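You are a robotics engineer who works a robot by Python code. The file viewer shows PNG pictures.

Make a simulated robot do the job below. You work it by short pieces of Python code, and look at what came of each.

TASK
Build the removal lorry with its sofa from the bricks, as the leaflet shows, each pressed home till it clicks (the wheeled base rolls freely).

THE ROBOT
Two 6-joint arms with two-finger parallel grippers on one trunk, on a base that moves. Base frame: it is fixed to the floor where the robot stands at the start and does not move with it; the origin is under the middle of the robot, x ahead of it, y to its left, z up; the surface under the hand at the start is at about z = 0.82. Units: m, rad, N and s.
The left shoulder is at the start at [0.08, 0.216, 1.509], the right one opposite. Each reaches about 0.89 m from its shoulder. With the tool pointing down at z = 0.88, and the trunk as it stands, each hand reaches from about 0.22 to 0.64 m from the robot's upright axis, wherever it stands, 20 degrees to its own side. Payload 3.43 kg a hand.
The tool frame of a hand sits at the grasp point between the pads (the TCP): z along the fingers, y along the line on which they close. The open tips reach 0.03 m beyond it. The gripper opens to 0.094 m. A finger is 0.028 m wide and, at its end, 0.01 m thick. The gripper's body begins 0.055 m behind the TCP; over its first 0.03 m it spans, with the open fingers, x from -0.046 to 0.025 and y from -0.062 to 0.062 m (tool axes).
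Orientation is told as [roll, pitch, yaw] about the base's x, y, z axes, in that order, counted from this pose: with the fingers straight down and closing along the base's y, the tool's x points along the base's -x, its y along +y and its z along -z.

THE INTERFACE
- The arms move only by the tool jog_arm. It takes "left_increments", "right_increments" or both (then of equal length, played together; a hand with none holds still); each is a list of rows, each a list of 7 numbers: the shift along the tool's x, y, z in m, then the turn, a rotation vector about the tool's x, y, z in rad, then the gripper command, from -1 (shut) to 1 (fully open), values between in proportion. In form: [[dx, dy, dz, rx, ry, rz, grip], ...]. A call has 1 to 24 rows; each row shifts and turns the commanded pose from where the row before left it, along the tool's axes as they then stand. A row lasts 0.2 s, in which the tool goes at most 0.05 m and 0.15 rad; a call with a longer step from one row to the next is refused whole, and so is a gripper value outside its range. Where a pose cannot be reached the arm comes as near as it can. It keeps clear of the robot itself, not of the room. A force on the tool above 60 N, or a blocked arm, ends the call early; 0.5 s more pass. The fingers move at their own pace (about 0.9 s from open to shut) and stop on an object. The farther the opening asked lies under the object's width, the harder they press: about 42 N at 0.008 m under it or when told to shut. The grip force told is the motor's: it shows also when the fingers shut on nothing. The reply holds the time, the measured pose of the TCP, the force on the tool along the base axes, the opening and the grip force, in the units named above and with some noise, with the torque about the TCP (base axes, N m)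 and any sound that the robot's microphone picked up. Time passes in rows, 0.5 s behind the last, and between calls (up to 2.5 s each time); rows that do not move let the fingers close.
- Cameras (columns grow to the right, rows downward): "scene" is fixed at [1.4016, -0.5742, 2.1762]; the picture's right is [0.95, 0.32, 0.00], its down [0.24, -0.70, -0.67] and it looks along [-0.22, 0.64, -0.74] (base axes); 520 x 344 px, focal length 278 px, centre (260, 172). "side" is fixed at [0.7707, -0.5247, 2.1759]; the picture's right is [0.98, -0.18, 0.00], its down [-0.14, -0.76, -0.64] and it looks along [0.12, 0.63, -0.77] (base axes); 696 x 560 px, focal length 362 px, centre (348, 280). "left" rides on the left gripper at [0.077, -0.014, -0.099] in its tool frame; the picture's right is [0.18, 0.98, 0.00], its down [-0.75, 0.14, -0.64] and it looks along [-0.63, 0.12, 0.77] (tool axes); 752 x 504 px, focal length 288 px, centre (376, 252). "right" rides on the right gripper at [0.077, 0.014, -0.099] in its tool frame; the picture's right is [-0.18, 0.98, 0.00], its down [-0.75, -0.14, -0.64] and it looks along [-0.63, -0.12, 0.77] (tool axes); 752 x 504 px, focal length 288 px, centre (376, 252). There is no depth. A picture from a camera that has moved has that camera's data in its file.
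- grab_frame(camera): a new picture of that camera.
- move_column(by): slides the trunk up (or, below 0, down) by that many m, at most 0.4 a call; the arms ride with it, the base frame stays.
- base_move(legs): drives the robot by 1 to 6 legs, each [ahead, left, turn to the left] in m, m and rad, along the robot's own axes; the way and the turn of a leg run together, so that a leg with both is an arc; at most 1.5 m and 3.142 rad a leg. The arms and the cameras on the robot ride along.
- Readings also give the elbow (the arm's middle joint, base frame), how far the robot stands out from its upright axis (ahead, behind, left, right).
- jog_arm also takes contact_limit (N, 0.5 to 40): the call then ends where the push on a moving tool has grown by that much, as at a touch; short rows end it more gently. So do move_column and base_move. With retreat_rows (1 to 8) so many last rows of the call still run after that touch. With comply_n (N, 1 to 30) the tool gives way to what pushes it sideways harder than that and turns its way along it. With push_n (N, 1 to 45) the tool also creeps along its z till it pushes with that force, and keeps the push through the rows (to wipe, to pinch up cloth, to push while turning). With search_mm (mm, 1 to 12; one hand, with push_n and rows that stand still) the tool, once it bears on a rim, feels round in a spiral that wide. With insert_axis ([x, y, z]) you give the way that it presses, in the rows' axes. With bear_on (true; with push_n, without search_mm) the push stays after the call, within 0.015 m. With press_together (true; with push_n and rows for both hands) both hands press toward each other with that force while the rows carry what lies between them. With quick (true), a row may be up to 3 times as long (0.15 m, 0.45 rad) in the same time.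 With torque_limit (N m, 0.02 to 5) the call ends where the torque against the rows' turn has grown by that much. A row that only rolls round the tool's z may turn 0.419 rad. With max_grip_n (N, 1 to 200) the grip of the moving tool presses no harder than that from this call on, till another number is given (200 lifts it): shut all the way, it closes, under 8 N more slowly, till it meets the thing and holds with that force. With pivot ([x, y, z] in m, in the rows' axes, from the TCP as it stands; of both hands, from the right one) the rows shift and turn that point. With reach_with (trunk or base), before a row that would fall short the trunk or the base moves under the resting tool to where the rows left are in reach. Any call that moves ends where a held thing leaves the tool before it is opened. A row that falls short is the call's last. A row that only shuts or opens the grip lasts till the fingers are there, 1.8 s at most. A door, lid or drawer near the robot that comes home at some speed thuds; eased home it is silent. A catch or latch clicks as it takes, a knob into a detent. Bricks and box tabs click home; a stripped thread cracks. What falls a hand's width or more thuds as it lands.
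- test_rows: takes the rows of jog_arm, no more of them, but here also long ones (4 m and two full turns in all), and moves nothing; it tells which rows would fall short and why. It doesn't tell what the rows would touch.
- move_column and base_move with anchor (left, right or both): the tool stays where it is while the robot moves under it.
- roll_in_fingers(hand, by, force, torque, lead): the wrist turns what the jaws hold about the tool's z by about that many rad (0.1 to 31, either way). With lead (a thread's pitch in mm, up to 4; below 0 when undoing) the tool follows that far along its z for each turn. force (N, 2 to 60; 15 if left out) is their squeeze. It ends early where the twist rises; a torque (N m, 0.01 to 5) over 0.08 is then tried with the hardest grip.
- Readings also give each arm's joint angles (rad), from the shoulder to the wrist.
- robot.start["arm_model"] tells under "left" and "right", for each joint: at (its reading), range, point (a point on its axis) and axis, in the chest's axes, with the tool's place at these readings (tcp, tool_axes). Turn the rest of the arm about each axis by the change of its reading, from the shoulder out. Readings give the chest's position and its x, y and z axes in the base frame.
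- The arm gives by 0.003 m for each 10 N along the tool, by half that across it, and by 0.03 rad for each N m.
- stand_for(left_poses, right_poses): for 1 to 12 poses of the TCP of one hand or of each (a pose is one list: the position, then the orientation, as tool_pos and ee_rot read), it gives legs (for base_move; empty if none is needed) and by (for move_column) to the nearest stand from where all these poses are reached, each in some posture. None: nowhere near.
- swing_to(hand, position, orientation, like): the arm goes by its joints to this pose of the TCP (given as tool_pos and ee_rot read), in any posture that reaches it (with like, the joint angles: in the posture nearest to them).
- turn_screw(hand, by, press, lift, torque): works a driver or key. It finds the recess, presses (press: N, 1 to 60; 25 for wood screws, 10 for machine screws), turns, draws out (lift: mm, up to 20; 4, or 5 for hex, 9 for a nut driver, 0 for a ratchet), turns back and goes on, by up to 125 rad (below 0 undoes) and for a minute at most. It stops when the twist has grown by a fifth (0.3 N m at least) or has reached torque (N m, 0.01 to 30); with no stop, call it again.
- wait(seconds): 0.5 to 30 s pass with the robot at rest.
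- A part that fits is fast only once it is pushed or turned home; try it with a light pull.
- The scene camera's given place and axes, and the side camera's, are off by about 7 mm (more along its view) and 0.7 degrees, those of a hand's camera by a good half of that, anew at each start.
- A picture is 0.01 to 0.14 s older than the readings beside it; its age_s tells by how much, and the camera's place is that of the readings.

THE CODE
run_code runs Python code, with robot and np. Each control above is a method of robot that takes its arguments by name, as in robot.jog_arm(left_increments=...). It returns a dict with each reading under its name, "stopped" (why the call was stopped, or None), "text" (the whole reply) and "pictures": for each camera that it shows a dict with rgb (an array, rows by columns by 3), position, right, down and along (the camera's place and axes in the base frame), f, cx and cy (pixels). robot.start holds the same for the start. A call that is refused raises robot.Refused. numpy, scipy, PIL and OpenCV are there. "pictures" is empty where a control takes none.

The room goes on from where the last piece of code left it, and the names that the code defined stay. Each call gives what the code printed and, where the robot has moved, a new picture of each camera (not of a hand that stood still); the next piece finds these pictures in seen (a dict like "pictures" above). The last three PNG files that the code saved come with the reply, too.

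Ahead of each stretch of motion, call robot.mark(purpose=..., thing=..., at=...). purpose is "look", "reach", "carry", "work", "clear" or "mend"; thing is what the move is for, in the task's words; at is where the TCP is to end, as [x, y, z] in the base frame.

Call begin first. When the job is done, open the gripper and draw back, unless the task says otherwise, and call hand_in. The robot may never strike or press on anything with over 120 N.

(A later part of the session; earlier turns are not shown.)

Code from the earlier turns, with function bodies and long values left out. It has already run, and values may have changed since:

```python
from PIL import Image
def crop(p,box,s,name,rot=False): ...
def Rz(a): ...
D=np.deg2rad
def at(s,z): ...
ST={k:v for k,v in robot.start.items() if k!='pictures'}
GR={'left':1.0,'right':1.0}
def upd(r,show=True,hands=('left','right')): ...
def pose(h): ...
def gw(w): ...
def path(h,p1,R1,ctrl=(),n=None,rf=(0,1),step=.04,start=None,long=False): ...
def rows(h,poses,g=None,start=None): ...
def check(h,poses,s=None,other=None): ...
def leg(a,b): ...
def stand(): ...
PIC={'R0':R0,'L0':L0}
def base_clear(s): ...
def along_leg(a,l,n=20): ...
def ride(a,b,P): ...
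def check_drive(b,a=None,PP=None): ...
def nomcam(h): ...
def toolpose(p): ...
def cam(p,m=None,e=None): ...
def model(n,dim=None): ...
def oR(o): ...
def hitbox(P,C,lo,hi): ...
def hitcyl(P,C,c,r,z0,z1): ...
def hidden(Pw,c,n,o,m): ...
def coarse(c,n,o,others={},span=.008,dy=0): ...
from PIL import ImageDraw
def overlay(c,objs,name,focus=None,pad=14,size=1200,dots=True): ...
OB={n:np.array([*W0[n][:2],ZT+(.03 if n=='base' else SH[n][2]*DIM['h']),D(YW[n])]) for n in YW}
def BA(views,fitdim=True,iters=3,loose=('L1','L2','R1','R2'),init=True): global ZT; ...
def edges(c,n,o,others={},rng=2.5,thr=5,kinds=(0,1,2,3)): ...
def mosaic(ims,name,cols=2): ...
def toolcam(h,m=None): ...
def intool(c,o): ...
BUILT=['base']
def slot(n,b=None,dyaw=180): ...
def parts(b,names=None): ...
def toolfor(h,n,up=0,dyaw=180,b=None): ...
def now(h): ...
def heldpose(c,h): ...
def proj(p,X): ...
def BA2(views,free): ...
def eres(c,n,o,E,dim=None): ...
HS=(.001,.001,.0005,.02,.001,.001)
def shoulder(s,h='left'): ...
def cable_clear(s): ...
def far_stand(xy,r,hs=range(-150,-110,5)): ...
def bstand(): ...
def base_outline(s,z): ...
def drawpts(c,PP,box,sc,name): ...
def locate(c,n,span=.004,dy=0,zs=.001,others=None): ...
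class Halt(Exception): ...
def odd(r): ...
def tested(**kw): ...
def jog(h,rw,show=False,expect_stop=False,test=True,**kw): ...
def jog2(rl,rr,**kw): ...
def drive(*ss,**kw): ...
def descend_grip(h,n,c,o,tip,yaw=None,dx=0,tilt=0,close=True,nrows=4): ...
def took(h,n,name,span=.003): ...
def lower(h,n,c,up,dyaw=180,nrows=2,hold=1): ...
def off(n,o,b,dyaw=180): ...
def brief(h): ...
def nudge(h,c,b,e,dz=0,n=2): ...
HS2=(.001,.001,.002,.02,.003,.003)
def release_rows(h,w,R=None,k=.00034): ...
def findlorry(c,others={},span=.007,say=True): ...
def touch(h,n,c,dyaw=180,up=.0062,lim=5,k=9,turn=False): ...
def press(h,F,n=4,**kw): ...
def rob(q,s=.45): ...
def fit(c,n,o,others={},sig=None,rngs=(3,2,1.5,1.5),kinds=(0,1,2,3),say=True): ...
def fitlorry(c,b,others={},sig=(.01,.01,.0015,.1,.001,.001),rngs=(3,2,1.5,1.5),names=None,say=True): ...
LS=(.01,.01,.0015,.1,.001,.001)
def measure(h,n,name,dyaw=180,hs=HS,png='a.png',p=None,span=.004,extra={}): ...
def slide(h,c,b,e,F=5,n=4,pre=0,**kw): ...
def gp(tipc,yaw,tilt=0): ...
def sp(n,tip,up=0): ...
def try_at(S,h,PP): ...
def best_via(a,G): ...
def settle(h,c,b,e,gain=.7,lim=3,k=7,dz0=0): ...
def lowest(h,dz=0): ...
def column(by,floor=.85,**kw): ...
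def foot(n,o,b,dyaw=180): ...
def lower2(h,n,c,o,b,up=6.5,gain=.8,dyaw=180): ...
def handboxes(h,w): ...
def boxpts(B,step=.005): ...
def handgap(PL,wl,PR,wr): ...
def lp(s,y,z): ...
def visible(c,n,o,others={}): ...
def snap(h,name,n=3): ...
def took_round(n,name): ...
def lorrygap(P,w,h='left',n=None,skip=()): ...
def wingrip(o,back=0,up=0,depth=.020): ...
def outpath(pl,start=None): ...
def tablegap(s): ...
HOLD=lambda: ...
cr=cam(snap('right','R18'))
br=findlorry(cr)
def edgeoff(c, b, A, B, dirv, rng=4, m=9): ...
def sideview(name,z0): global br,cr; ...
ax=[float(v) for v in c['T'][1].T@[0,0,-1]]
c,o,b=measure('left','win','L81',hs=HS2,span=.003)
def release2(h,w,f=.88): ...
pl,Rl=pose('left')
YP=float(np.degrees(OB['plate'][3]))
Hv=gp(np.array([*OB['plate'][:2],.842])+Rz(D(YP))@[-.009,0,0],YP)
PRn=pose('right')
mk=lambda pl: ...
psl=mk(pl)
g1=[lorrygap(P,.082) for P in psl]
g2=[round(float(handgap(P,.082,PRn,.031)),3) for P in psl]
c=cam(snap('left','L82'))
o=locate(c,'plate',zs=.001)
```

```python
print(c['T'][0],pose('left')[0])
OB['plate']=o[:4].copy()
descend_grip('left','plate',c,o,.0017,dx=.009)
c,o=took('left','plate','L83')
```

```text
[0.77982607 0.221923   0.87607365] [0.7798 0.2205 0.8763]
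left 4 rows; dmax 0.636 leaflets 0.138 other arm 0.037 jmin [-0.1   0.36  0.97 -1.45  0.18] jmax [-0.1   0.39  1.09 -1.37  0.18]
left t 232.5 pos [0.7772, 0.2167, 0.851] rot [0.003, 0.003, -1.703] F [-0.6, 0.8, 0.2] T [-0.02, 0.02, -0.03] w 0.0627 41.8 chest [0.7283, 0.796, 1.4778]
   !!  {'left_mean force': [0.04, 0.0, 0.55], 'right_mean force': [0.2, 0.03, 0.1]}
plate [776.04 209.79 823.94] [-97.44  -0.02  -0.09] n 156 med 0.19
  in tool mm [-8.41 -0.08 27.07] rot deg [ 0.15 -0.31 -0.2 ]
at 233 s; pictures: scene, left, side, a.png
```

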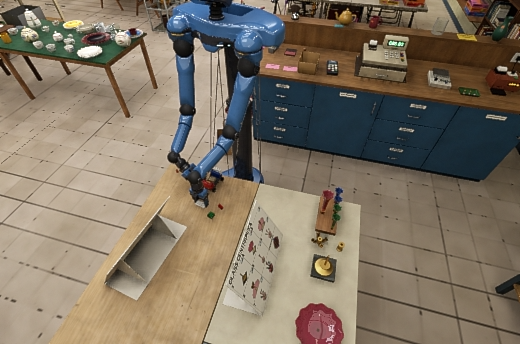

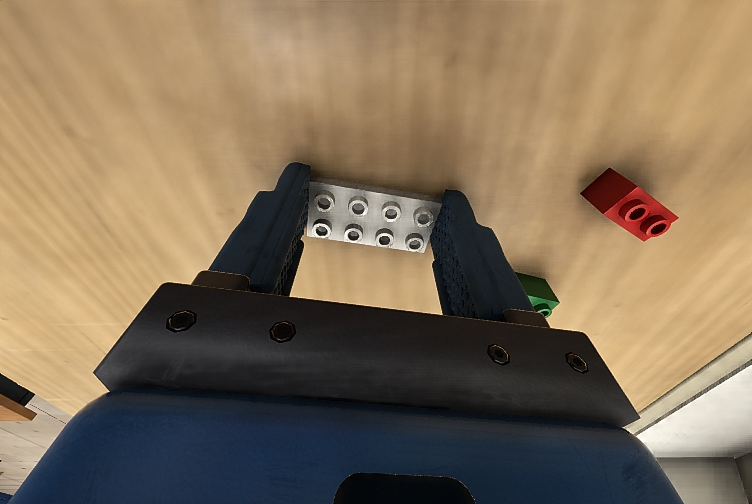

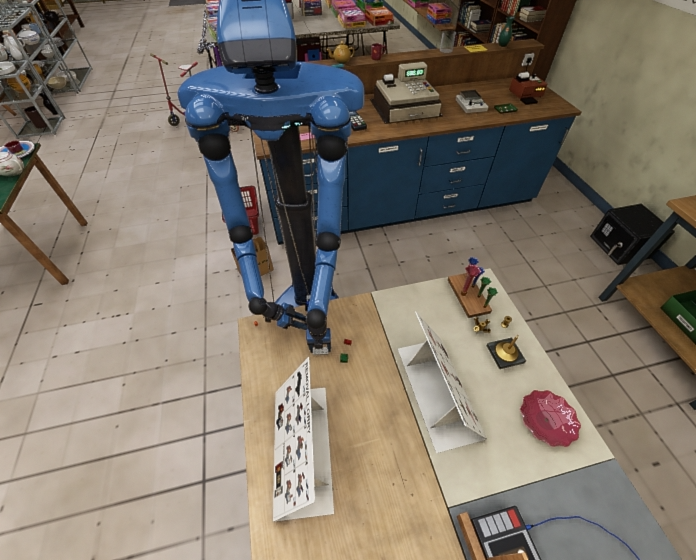

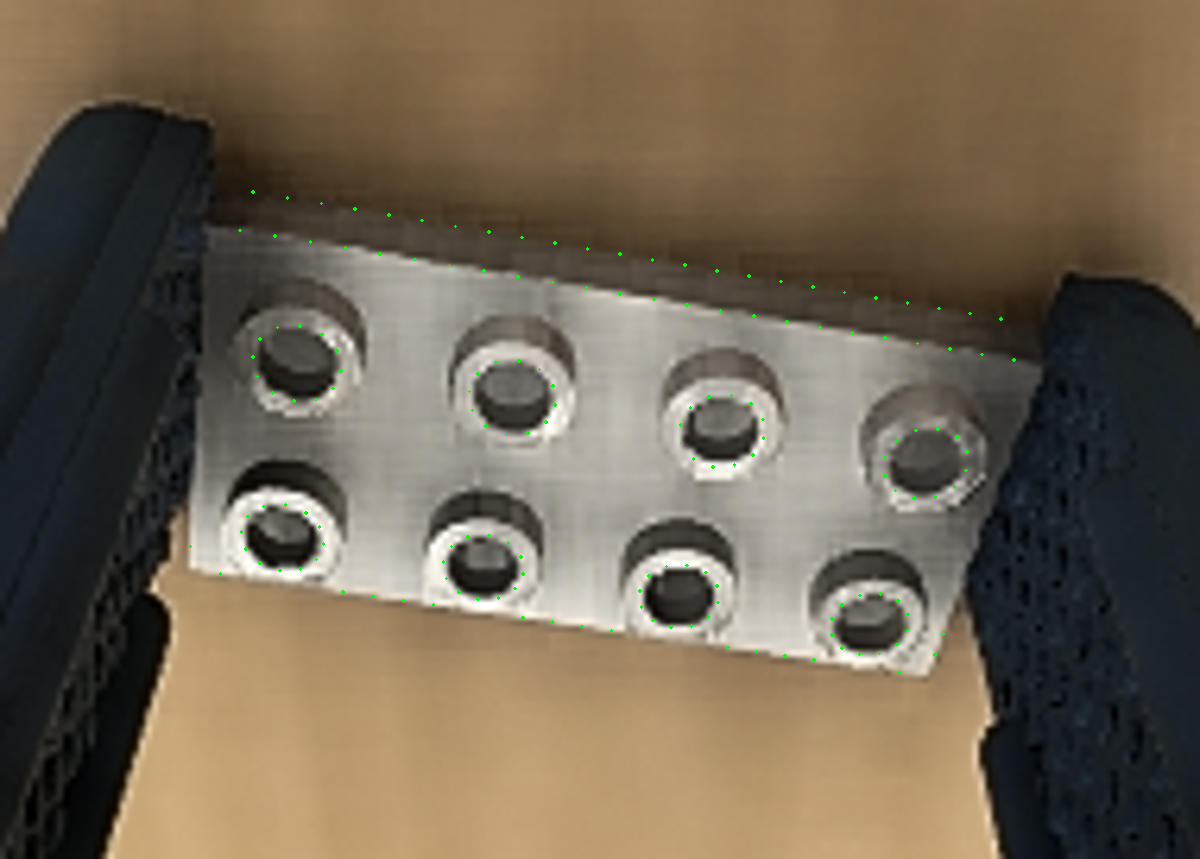

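```python
PL0=OB.pop('plate');OB['base'][2]=.8506
p0,_=pose('left');p1,R1=toolfor('left','plate',.014)
psl=path('left',p1,R1,ctrl=[p0+[.006,-.005,.11],p0+[.03,.06,.13],p1+[.003,-.02,.02]],n=11);check('left',psl);PRn=pose('right')
g1=[lorrygap(P,.064,n='plate') for P in psl];g2=[round(float(handgap(P,.064,PRn,.031)),3) for P in psl];print(g1,g2)
assert min(g1)>.007 and min(g2)>.024
robot.mark(purpose='carry',thing='white roof plate',at=[float(v) for v in toolfor('left','plate')[0]])
jog('left',rows('left',psl)+[[0]*6+[-1]]);brief('right')
c,o,b=measure('left','plate','L84',hs=HS,span=.004)
def sideview2(name,z0):
    global cr,br
    cr=cam(snap('right',name));br=fitlorry(cr,br,sig=LS,say=False)
    crop(cr,(490,200,650,340),6,'b.png',rot=True)
sideview2('R23',14)
```

```text
left 11 rows; dmax 0.631 leaflets 0.134 other arm 0.029 jmin [-0.32 -0.2   1.02 -1.88  0.17] jmax [-0.09  0.39  2.03 -1.41  0.41]
[0.0759, 0.0763, 0.0682, 0.0511, 0.0383, 0.039, 0.0429, 0.0433, 0.0256, 0.0156, 0.0097] [0.048, 0.05, 0.054, 0.047, 0.047, 0.044, 0.04, 0.035, 0.04, 0.042, 0.042]
left t 235.1 pos [0.7843, 0.432, 0.9555] rot [-0.002, 0.003, -1.693] F [0.5, -0.4, -0.5] T [0.0, -0.01, 0.02] w 0.0627 41.8 chest [0.7283, 0.796, 1.4778]
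right t 235.1 pos [0.7129, 0.3372, 0.8761] rot [0.004, -0.871, -0.119] F [0.3, -0.6, -0.7] T [0.02, 0.02, -0.04] w 0.031 12.4 chest [0.7283, 0.796, 1.4778]
plate [782.95 426.61 929.3 ] [-97.    -0.19  -0.14] n 160 med 0.17
  in tool mm [-8.25 -0.09 26.75] rot deg [ 0.15 -0.31 -0.14]
lorry [775.   377.79 850.29] [83.19 -0.   -0.03] {'red24': (12, 0.25), 'blue24': (12, 0.22), 'tan': (6, 0.13), 'tile': (23, 0.13), 'red14': (24, 0.13), 'rr2': (37, 0.2), 'rr1': (36, 0.24), 'win': (49, 0.13)}
  part minus slot (lorry axes) mm [ 1.55 -2.11 14.97] foot [ 1.53 -2.09 14.97] rot deg [ 0.19  0.17 -0.19]
at 235 s; pictures: scene, left, side, a.png, b.png
```

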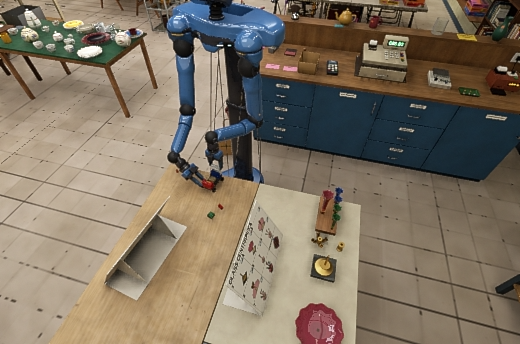

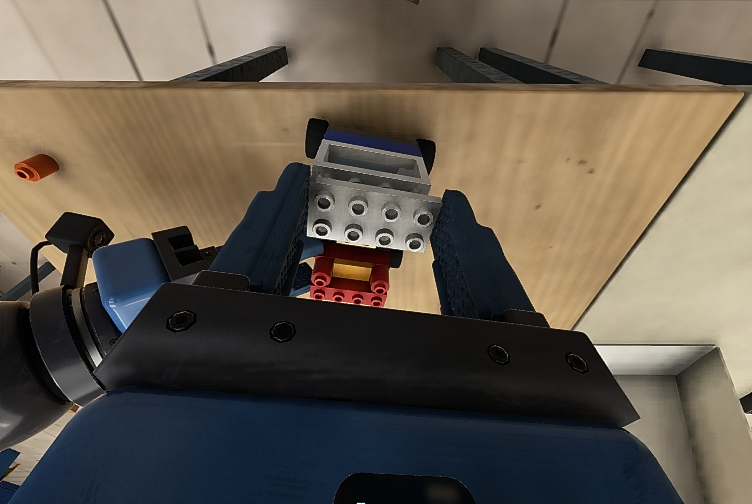

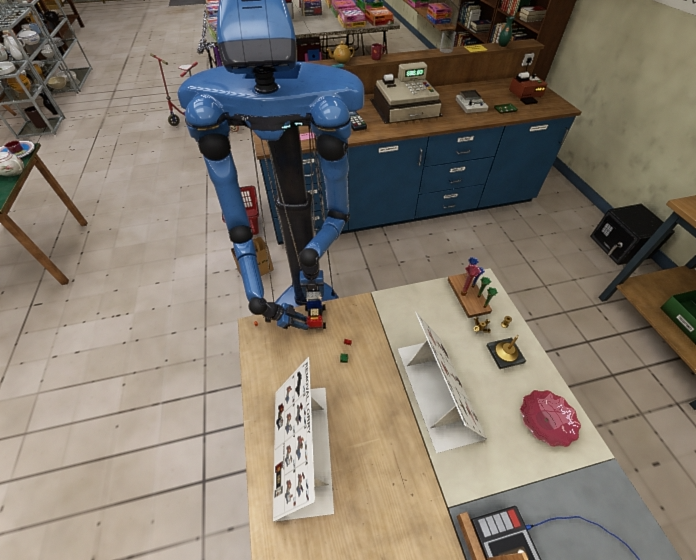

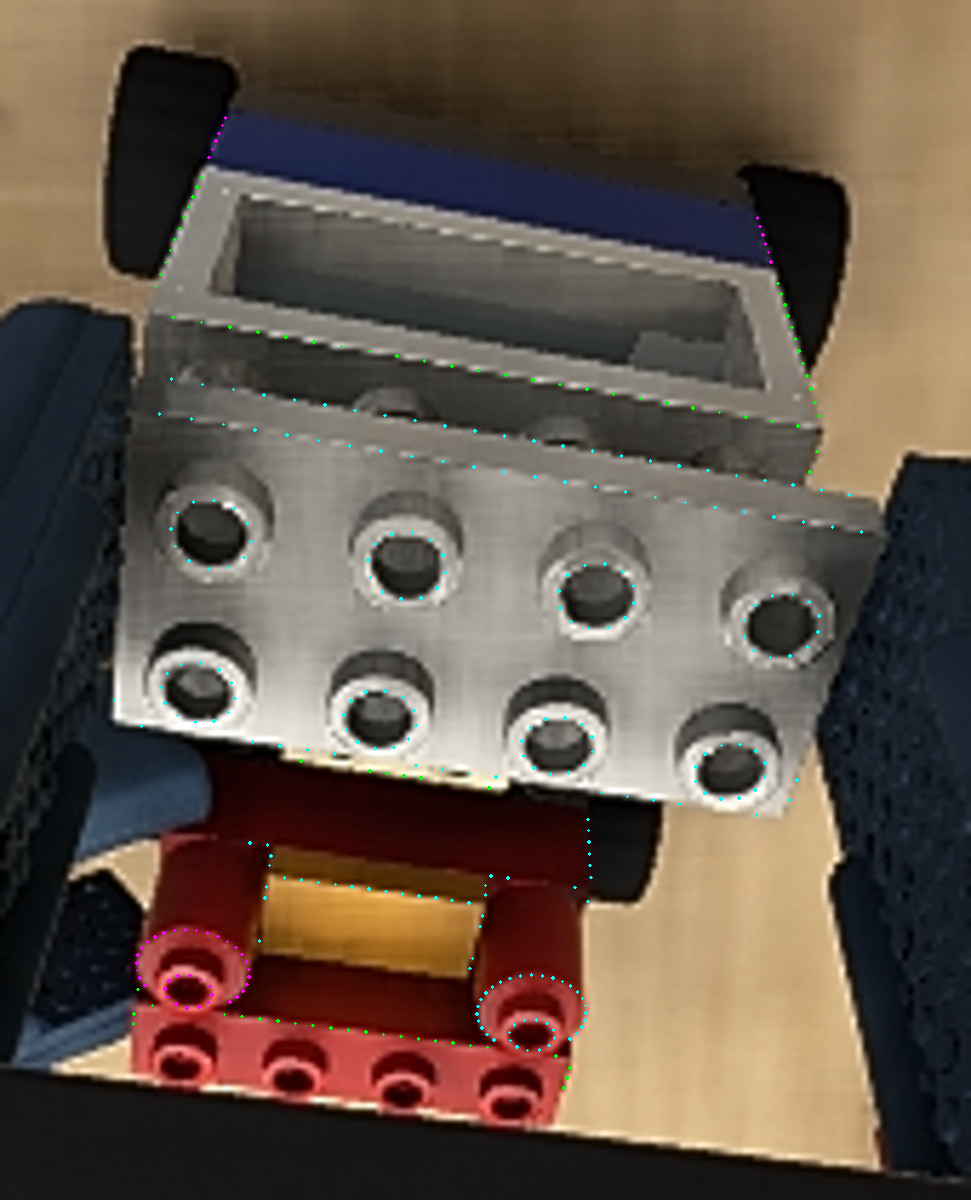

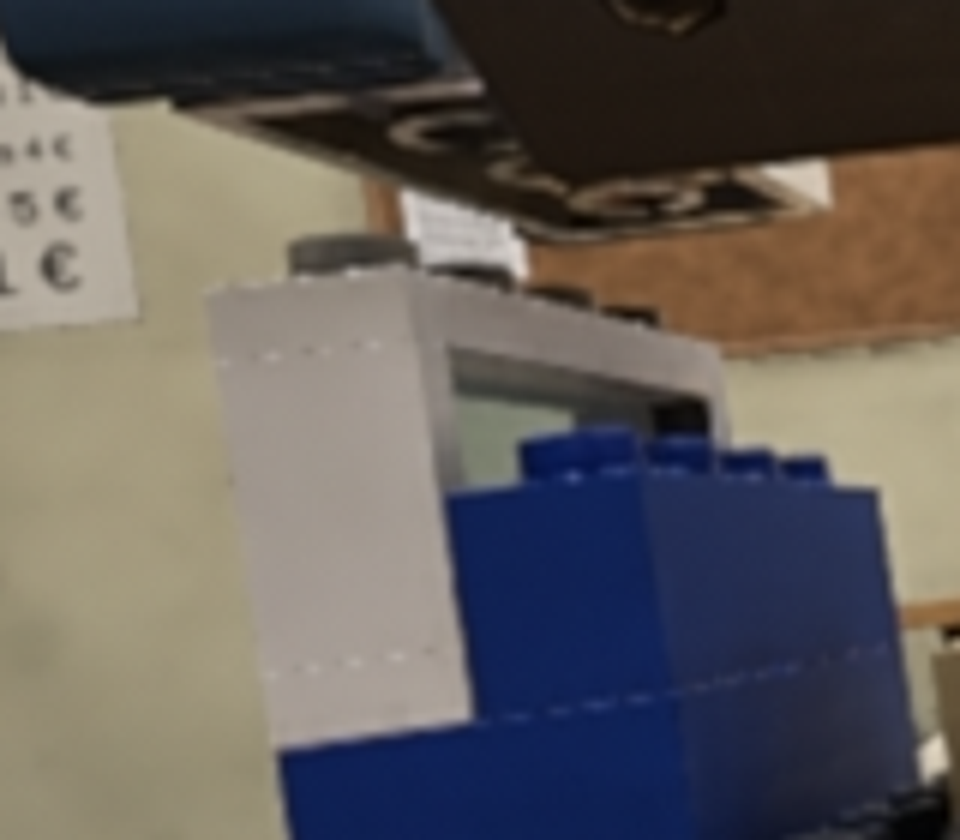

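```python
lower2('left','plate',c,o,b,up=7,gain=.85)
c,o,b=measure('left','plate','L85',hs=HS,span=.003);sideview2('R24',7)
M=Image.new('RGB',(376*4,252*3))
for i,k in enumerate(['L1','R1','L2','R2','L3','L4','L5','L6','L7','L8','R3','R4']):
    im=Image.fromarray(PIC[k]['rgb']).resize((376,252));ImageDraw.Draw(im).text((3,3),k,fill='red');M.paste(im,(376*(i%4),252*(i//4)))
M.save('c.png')
```

```text
left t 235.9 pos [0.7812, 0.4326, 0.9469] rot [-0.002, 0.004, -1.693] F [0.3, 0.0, 0.8] T [0.0, -0.01, 0.01] w 0.0627 41.9 chest [0.7283, 0.7958, 1.4778]
plate [780.85 425.6  921.14] [-96.91  -0.2   -0.1 ] n 161 med 0.13
  in tool mm [-8.25 -0.09 26.75] rot deg [ 0.15 -0.3  -0.15]
lorry [775.74 377.31 850.56] [83.27  0.   -0.04] {'base': (15, 0.08), 'red24': (12, 0.19), 'blue24': (12, 0.19), 'tan': (28, 0.09), 'tile': (22, 0.13), 'red14': (1, 0.87), 'rr2': (30, 0.13), 'rr1': (31, 0.17), 'win': (48, 0.13)}
  part minus slot (lorry axes) mm [0.69 0.59 6.54] foot [0.68 0.61 6.54] rot deg [ 0.2   0.14 -0.18]
at 236 s; pictures: scene, left, side, a.png, b.png, c.png
```

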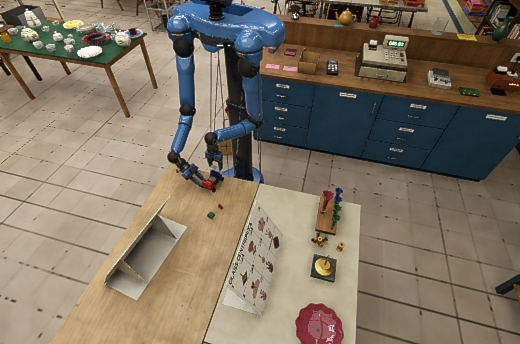

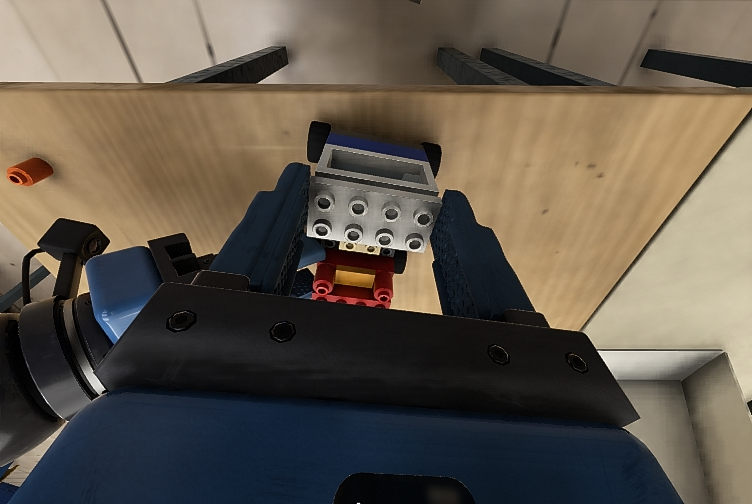

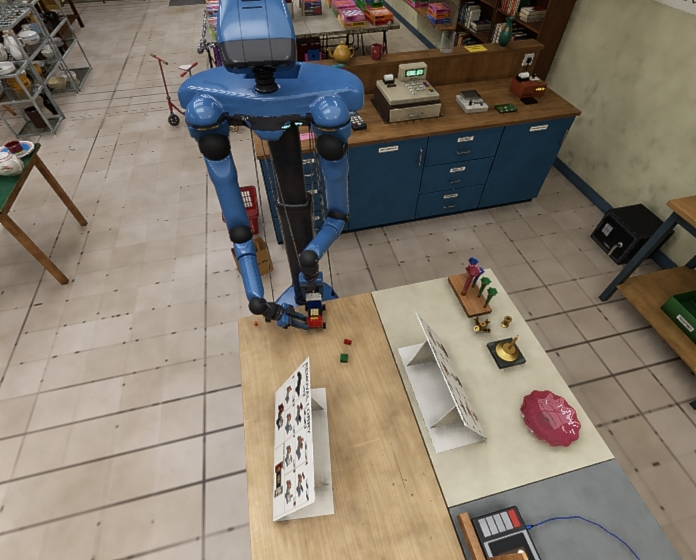

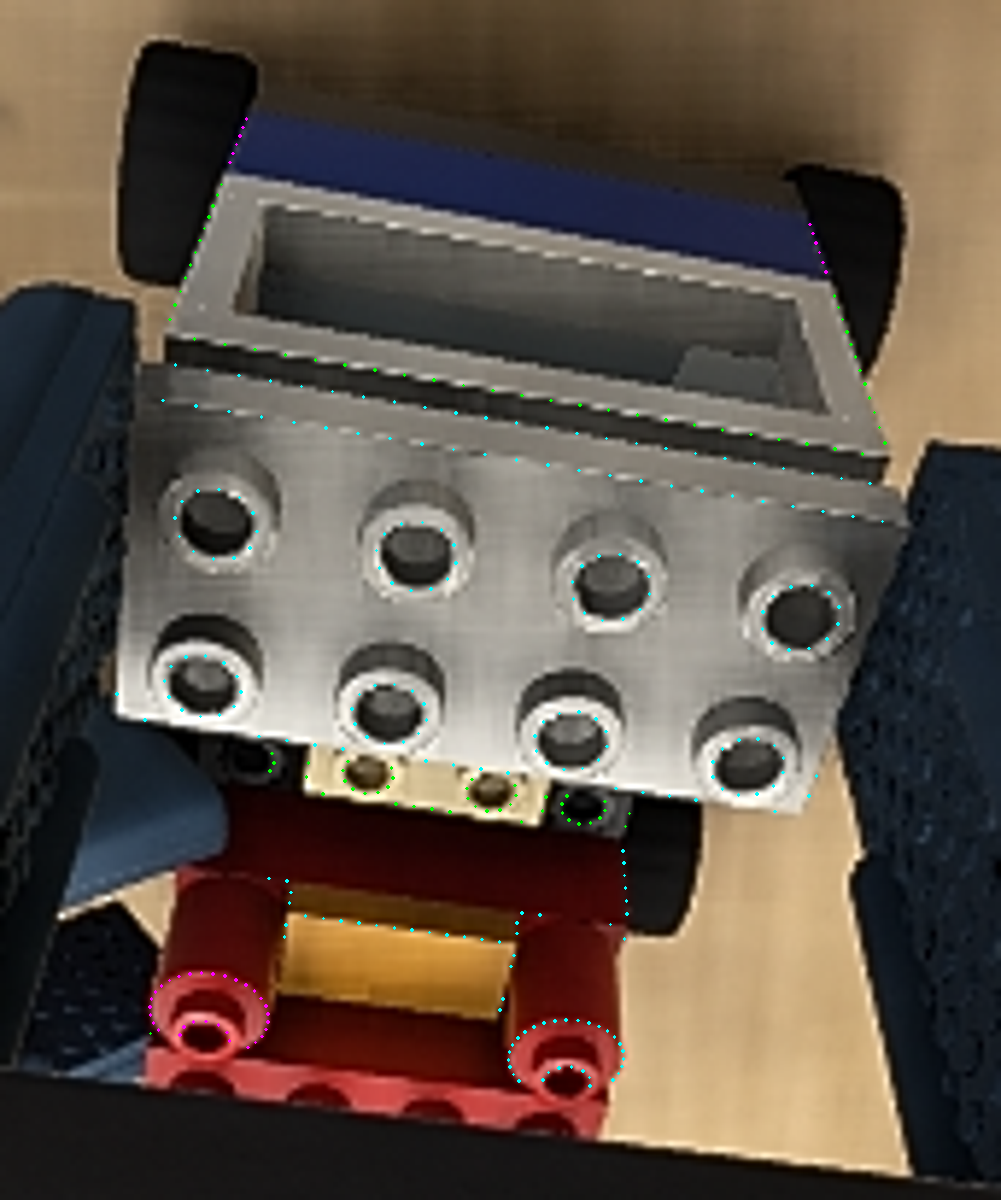

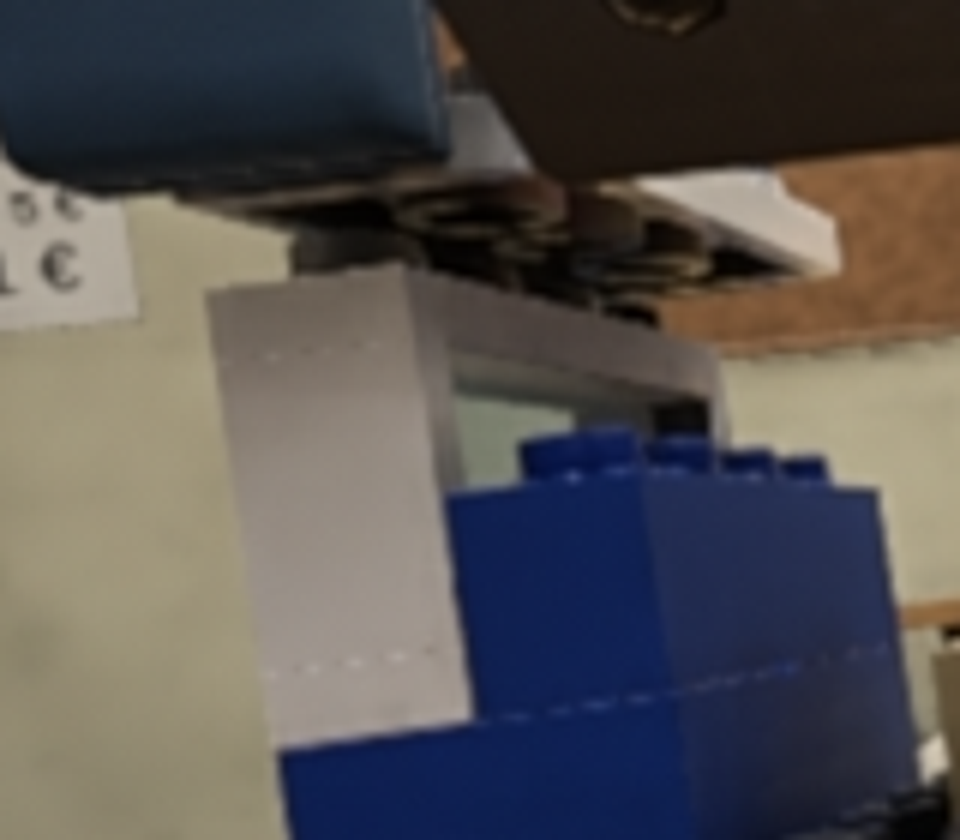

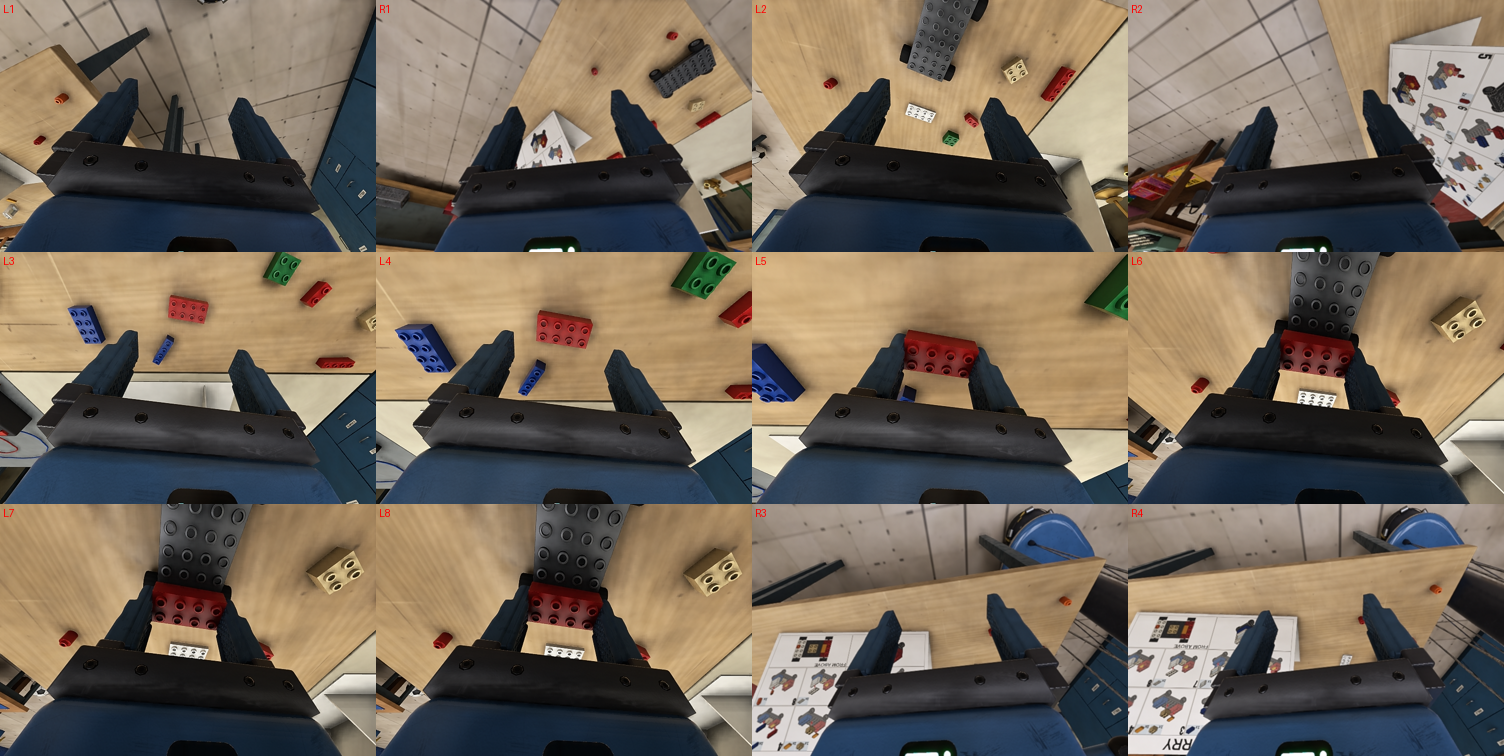

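```python
crop(PIC['R3'],(0,250,220,400),6,'b.png',rot=True);crop(PIC['R4'],(0,215,200,355),6,'c.png',rot=True);crop(PIC['R2'],(520,100,700,290),6,'a.png',rot=True)
```

```text
at 236 s; pictures: b.png, c.png, a.png
```

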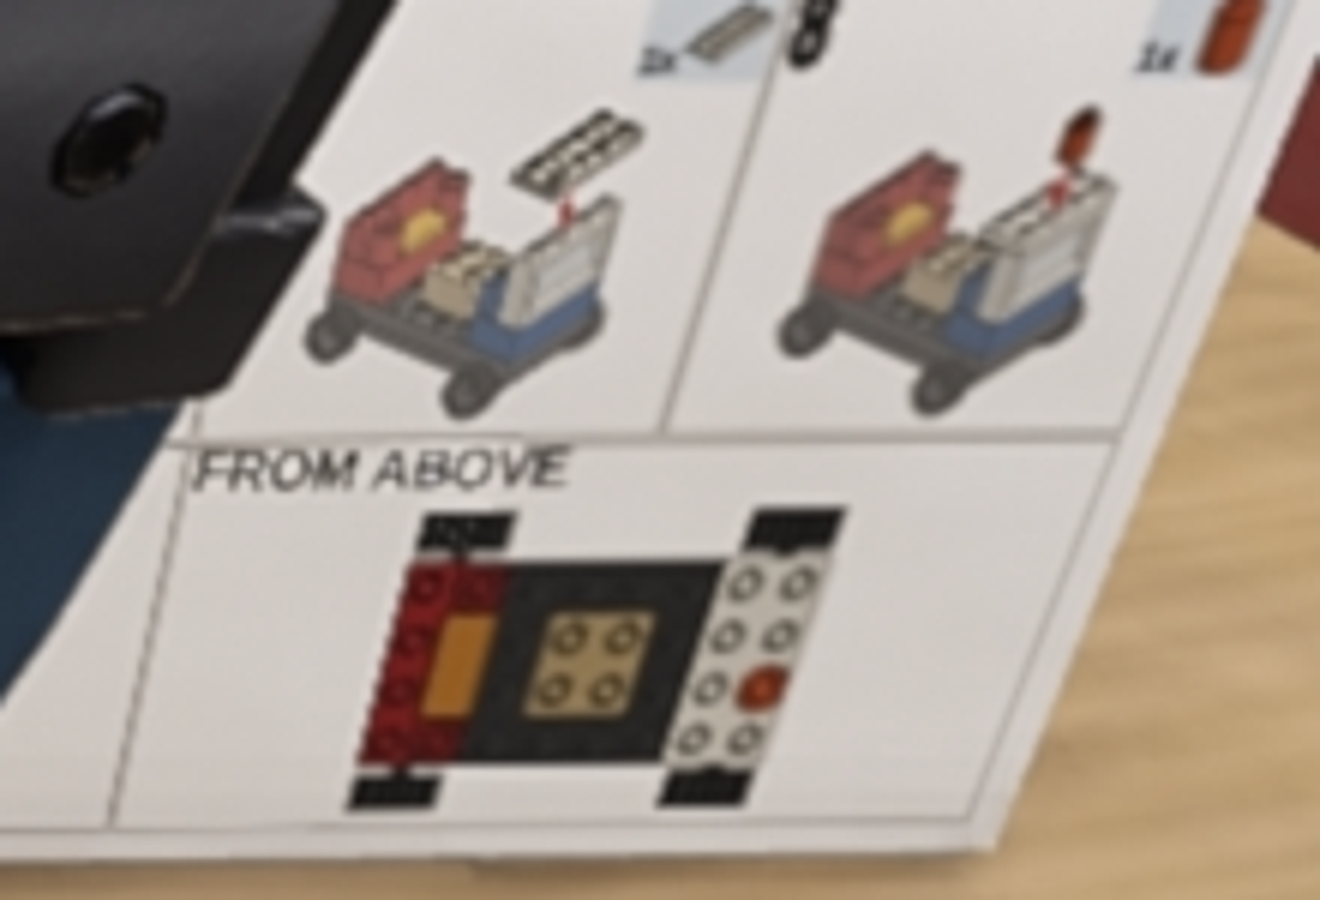

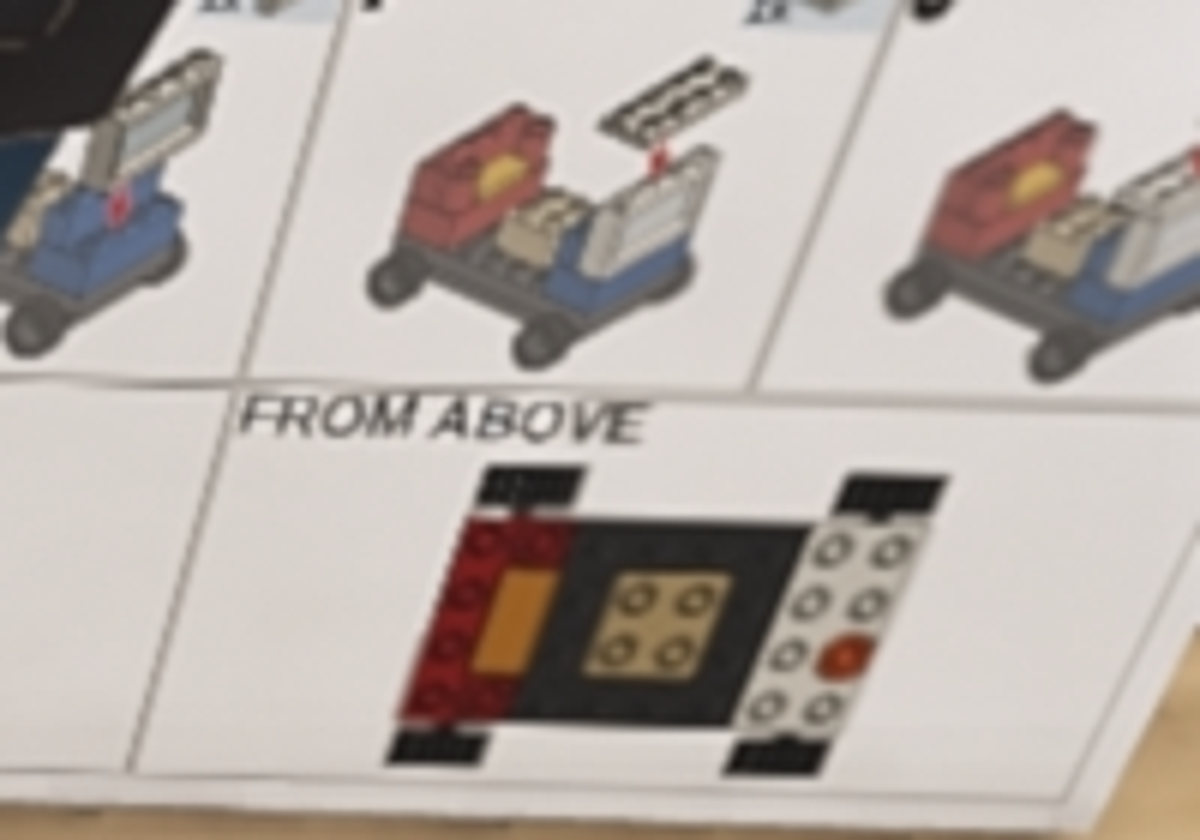

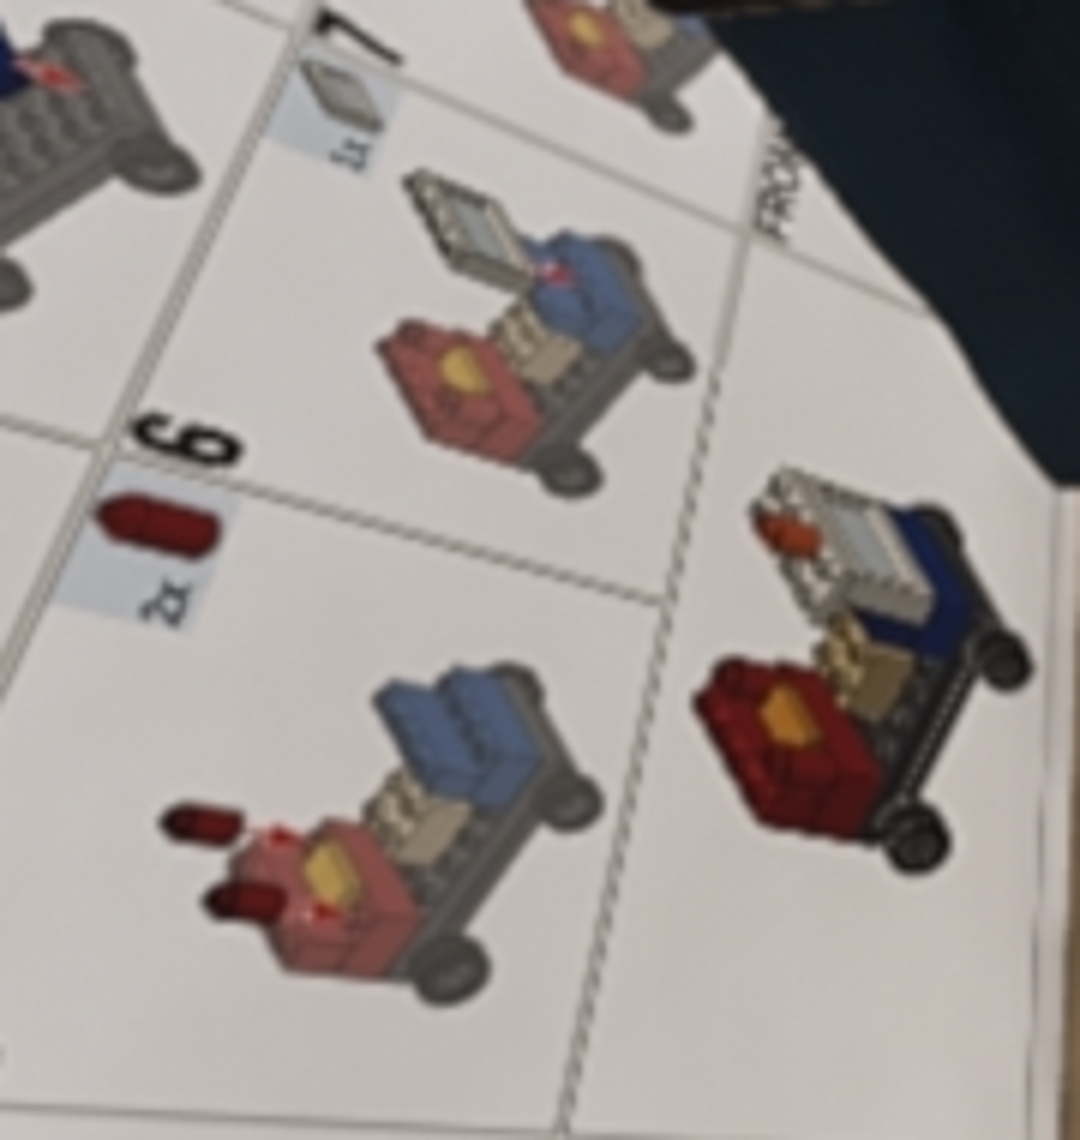

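```python
settle('left',c,b,foot('plate',o,b),gain=.85,lim=2.5,k=6,dz0=-.0008)
c,o,b=measure('left','plate','L86',hs=HS,span=.003);sideview2('R25',4)
```

```text
left t 237.5 pos [0.7816, 0.431, 0.9449] rot [0.0, 0.004, -1.693] F [0.4, 1.5, 0.3] T [0.01, 0.01, -0.01] w 0.0627 41.6 chest [0.7283, 0.796, 1.4778]
   !! stopped in row 6 (left hand): the force on the tool changed by as much as was asked; the commanded pose now li {}
plate [782.01 424.25 919.77] [-96.85  -0.21  -0.26] n 161 med 0.16
  in tool mm [-8.25 -0.09 26.75] rot deg [ 0.16 -0.3  -0.13]
lorry [776.48 377.37 851.82] [83.34 -0.    0.02] {'base': (18, 0.06), 'red24': (12, 0.19), 'blue24': (12, 0.12), 'tan': (28, 0.14), 'tile': (22, 0.14), 'rr2': (29, 0.24), 'rr1': (28, 0.14), 'win': (48, 0.13)}
  part minus slot (lorry axes) mm [-0.73 -0.06  3.97] foot [-0.75 -0.04  3.97] rot deg [ 0.21  0.24 -0.19]
at 238 s; pictures: scene, side, a.png, b.png
```

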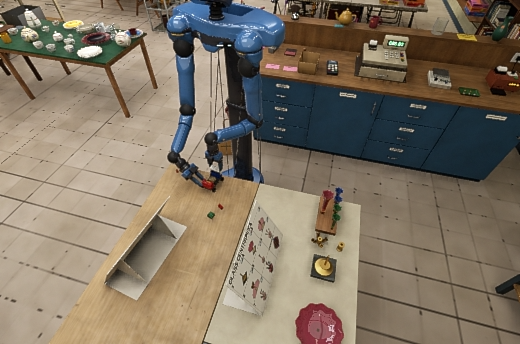

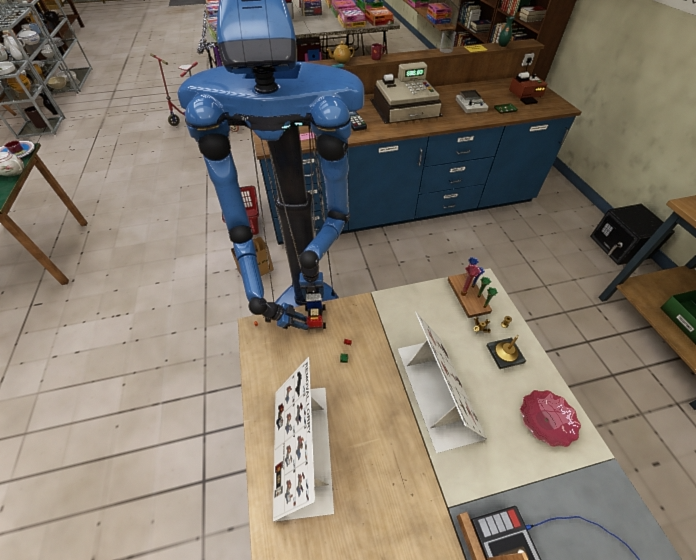

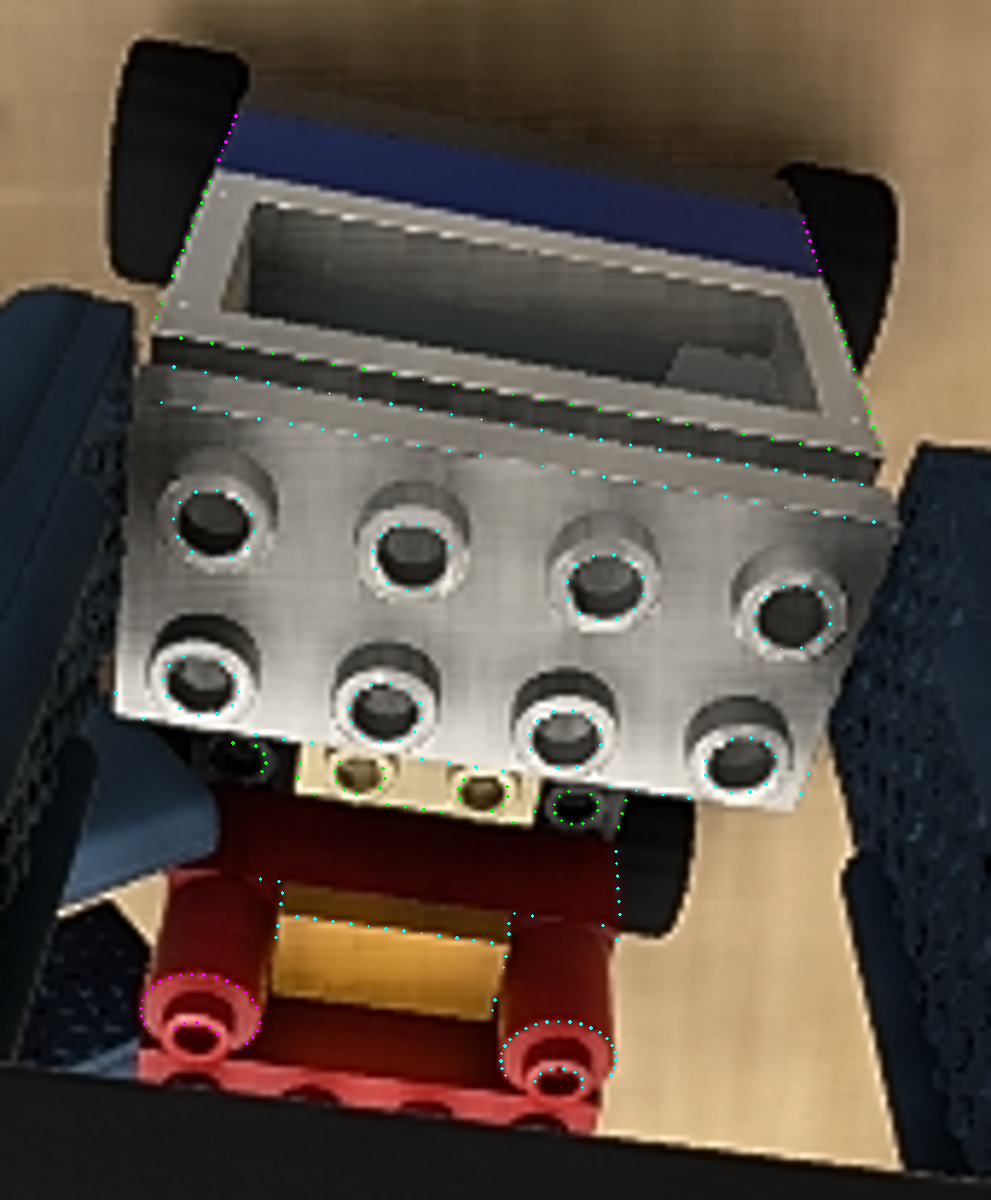

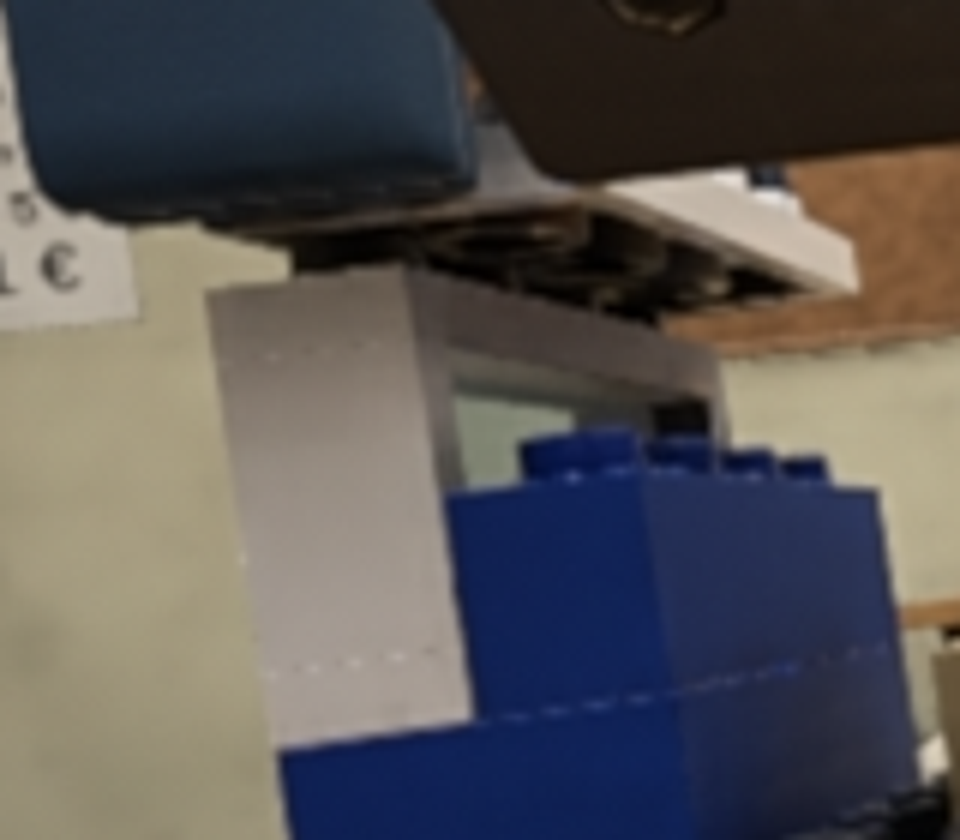

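```python
def platecheck(z0):
    a=edgeoff(cr,br,[48.15,-31.7,47],[48.15,-31.7,56],[1,0,0],2);a2=edgeoff(cr,br,[32.2,-31.7,24],[32.2,-31.7,37],[1,0,0],2)
    p_=edgeoff(cr,br,[32.2,-31.7,58.6+z0],[32.2,-31.7,63+z0],[1,0,0],3)
    z_=edgeoff(cr,br,[37,-31.7,57.6+z0],[46,-31.7,57.6+z0],[0,0,1],1.5);z2=edgeoff(cr,br,[48.15,-30,57.6],[48.15,-20,57.6],[0,0,1],1.5)
    print('far edges: win',a,'blue14',a2,'plate',p_,'plate bottom',z_,'win top',z2)
platecheck(4)
oo=np.r_[slot('plate',br)[0]+oR(br)@[-.00075,0,.00397],br[3:]];cr2={k:v for k,v in cr.items() if k!='other'}
overlay(cr2,{**parts(br),'plate':oo},'b.png',focus=['plate','win'],pad=8)
```

```text
far edges: win (0.1, 3.59) blue14 (0.25, 7.69) plate (-0.9, 6.33) plate bottom (1.0, 4.3) win top (-0.25, 0.99)
at 238 s; pictures: b.png
```

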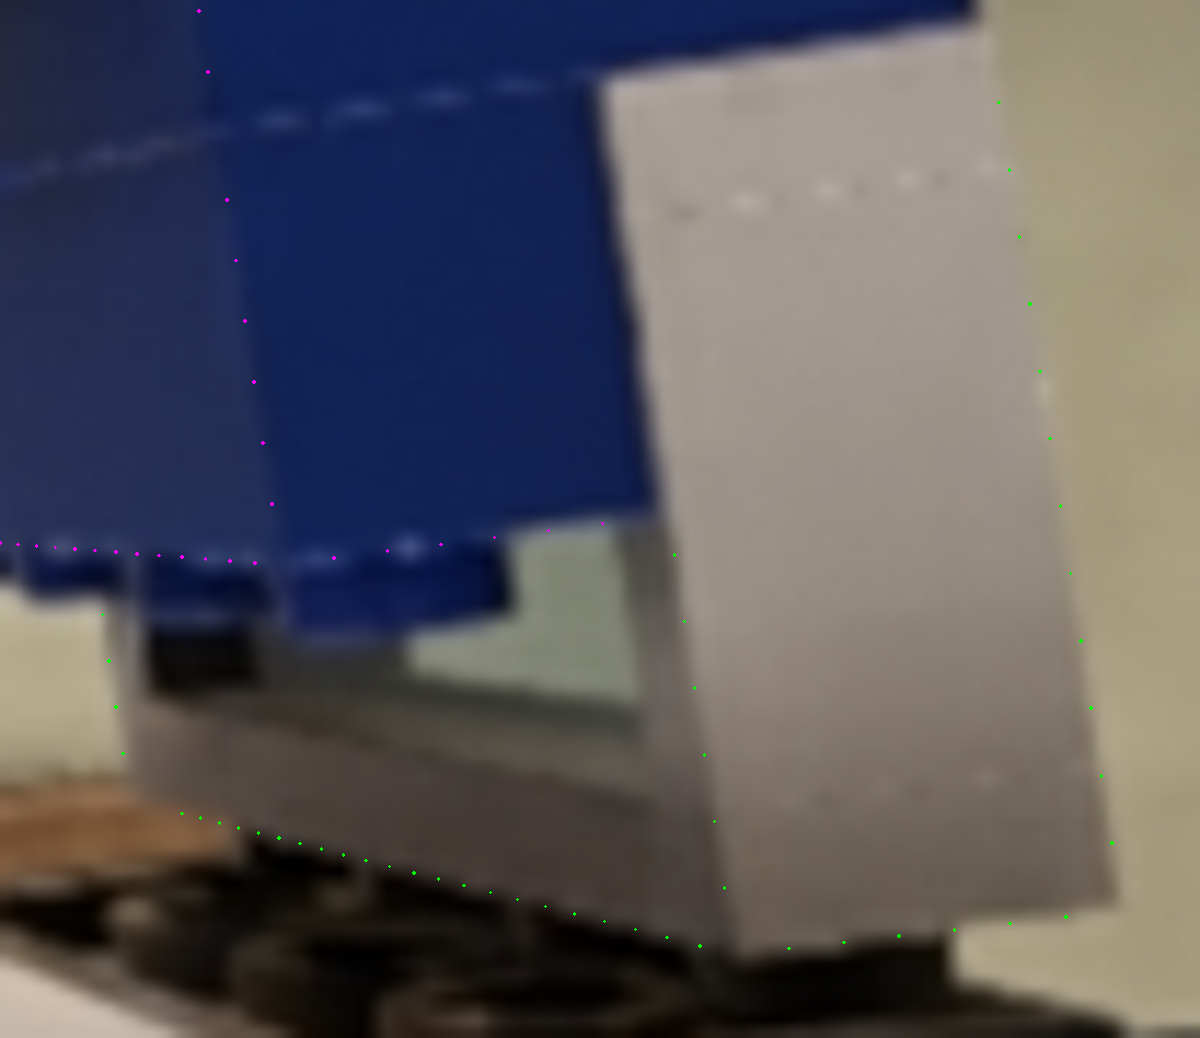

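```python
print(slide('left',c,b,[1.1,0],F=3,n=2));brief('right')
c,o,b=measure('left','plate','L87',hs=HS,span=.003);sideview2('R26',4);platecheck(3.5)
```

```text
left t 238.3 pos [0.7817, 0.4328, 0.9437] rot [0.0, 0.003, -1.691] F [1.6, -0.2, 0.7] T [-0.01, -0.02, 0.04] w 0.0627 41.7 chest [0.7288, 0.7948, 1.4793]
False
right t 238.3 pos [0.713, 0.3373, 0.8762] rot [0.004, -0.869, -0.119] F [-0.9, -0.7, 0.1] T [-0.04, 0.04, 0.01] w 0.031 12.1 chest [0.7288, 0.7948, 1.4793]
plate [781.   425.79 918.22] [-96.86  -0.15  -0.12] n 161 med 0.13
  in tool mm [-8.2  -0.08 26.71] rot deg [ 0.16 -0.3  -0.11]
lorry [775.36 378.34 850.83] [83.31 -0.   -0.04] {'base': (21, 0.12), 'red24': (10, 0.25), 'blue24': (12, 0.19), 'tan': (36, 0.13), 'tile': (22, 0.13), 'rr2': (26, 0.25), 'rr1': (26, 0.33), 'win': (48, 0.11)}
  part minus slot (lorry axes) mm [-0.09 -0.07  3.36] foot [-0.11 -0.06  3.36] rot deg [ 0.15  0.16 -0.17]
far edges: win (0.1, 4.0) blue14 (0.25, 7.59) plate (-0.25, 6.18) plate bottom (0.7, 4.08) win top (-0.25, 1.34)
at 238 s; pictures: scene, side, a.png, b.png
```

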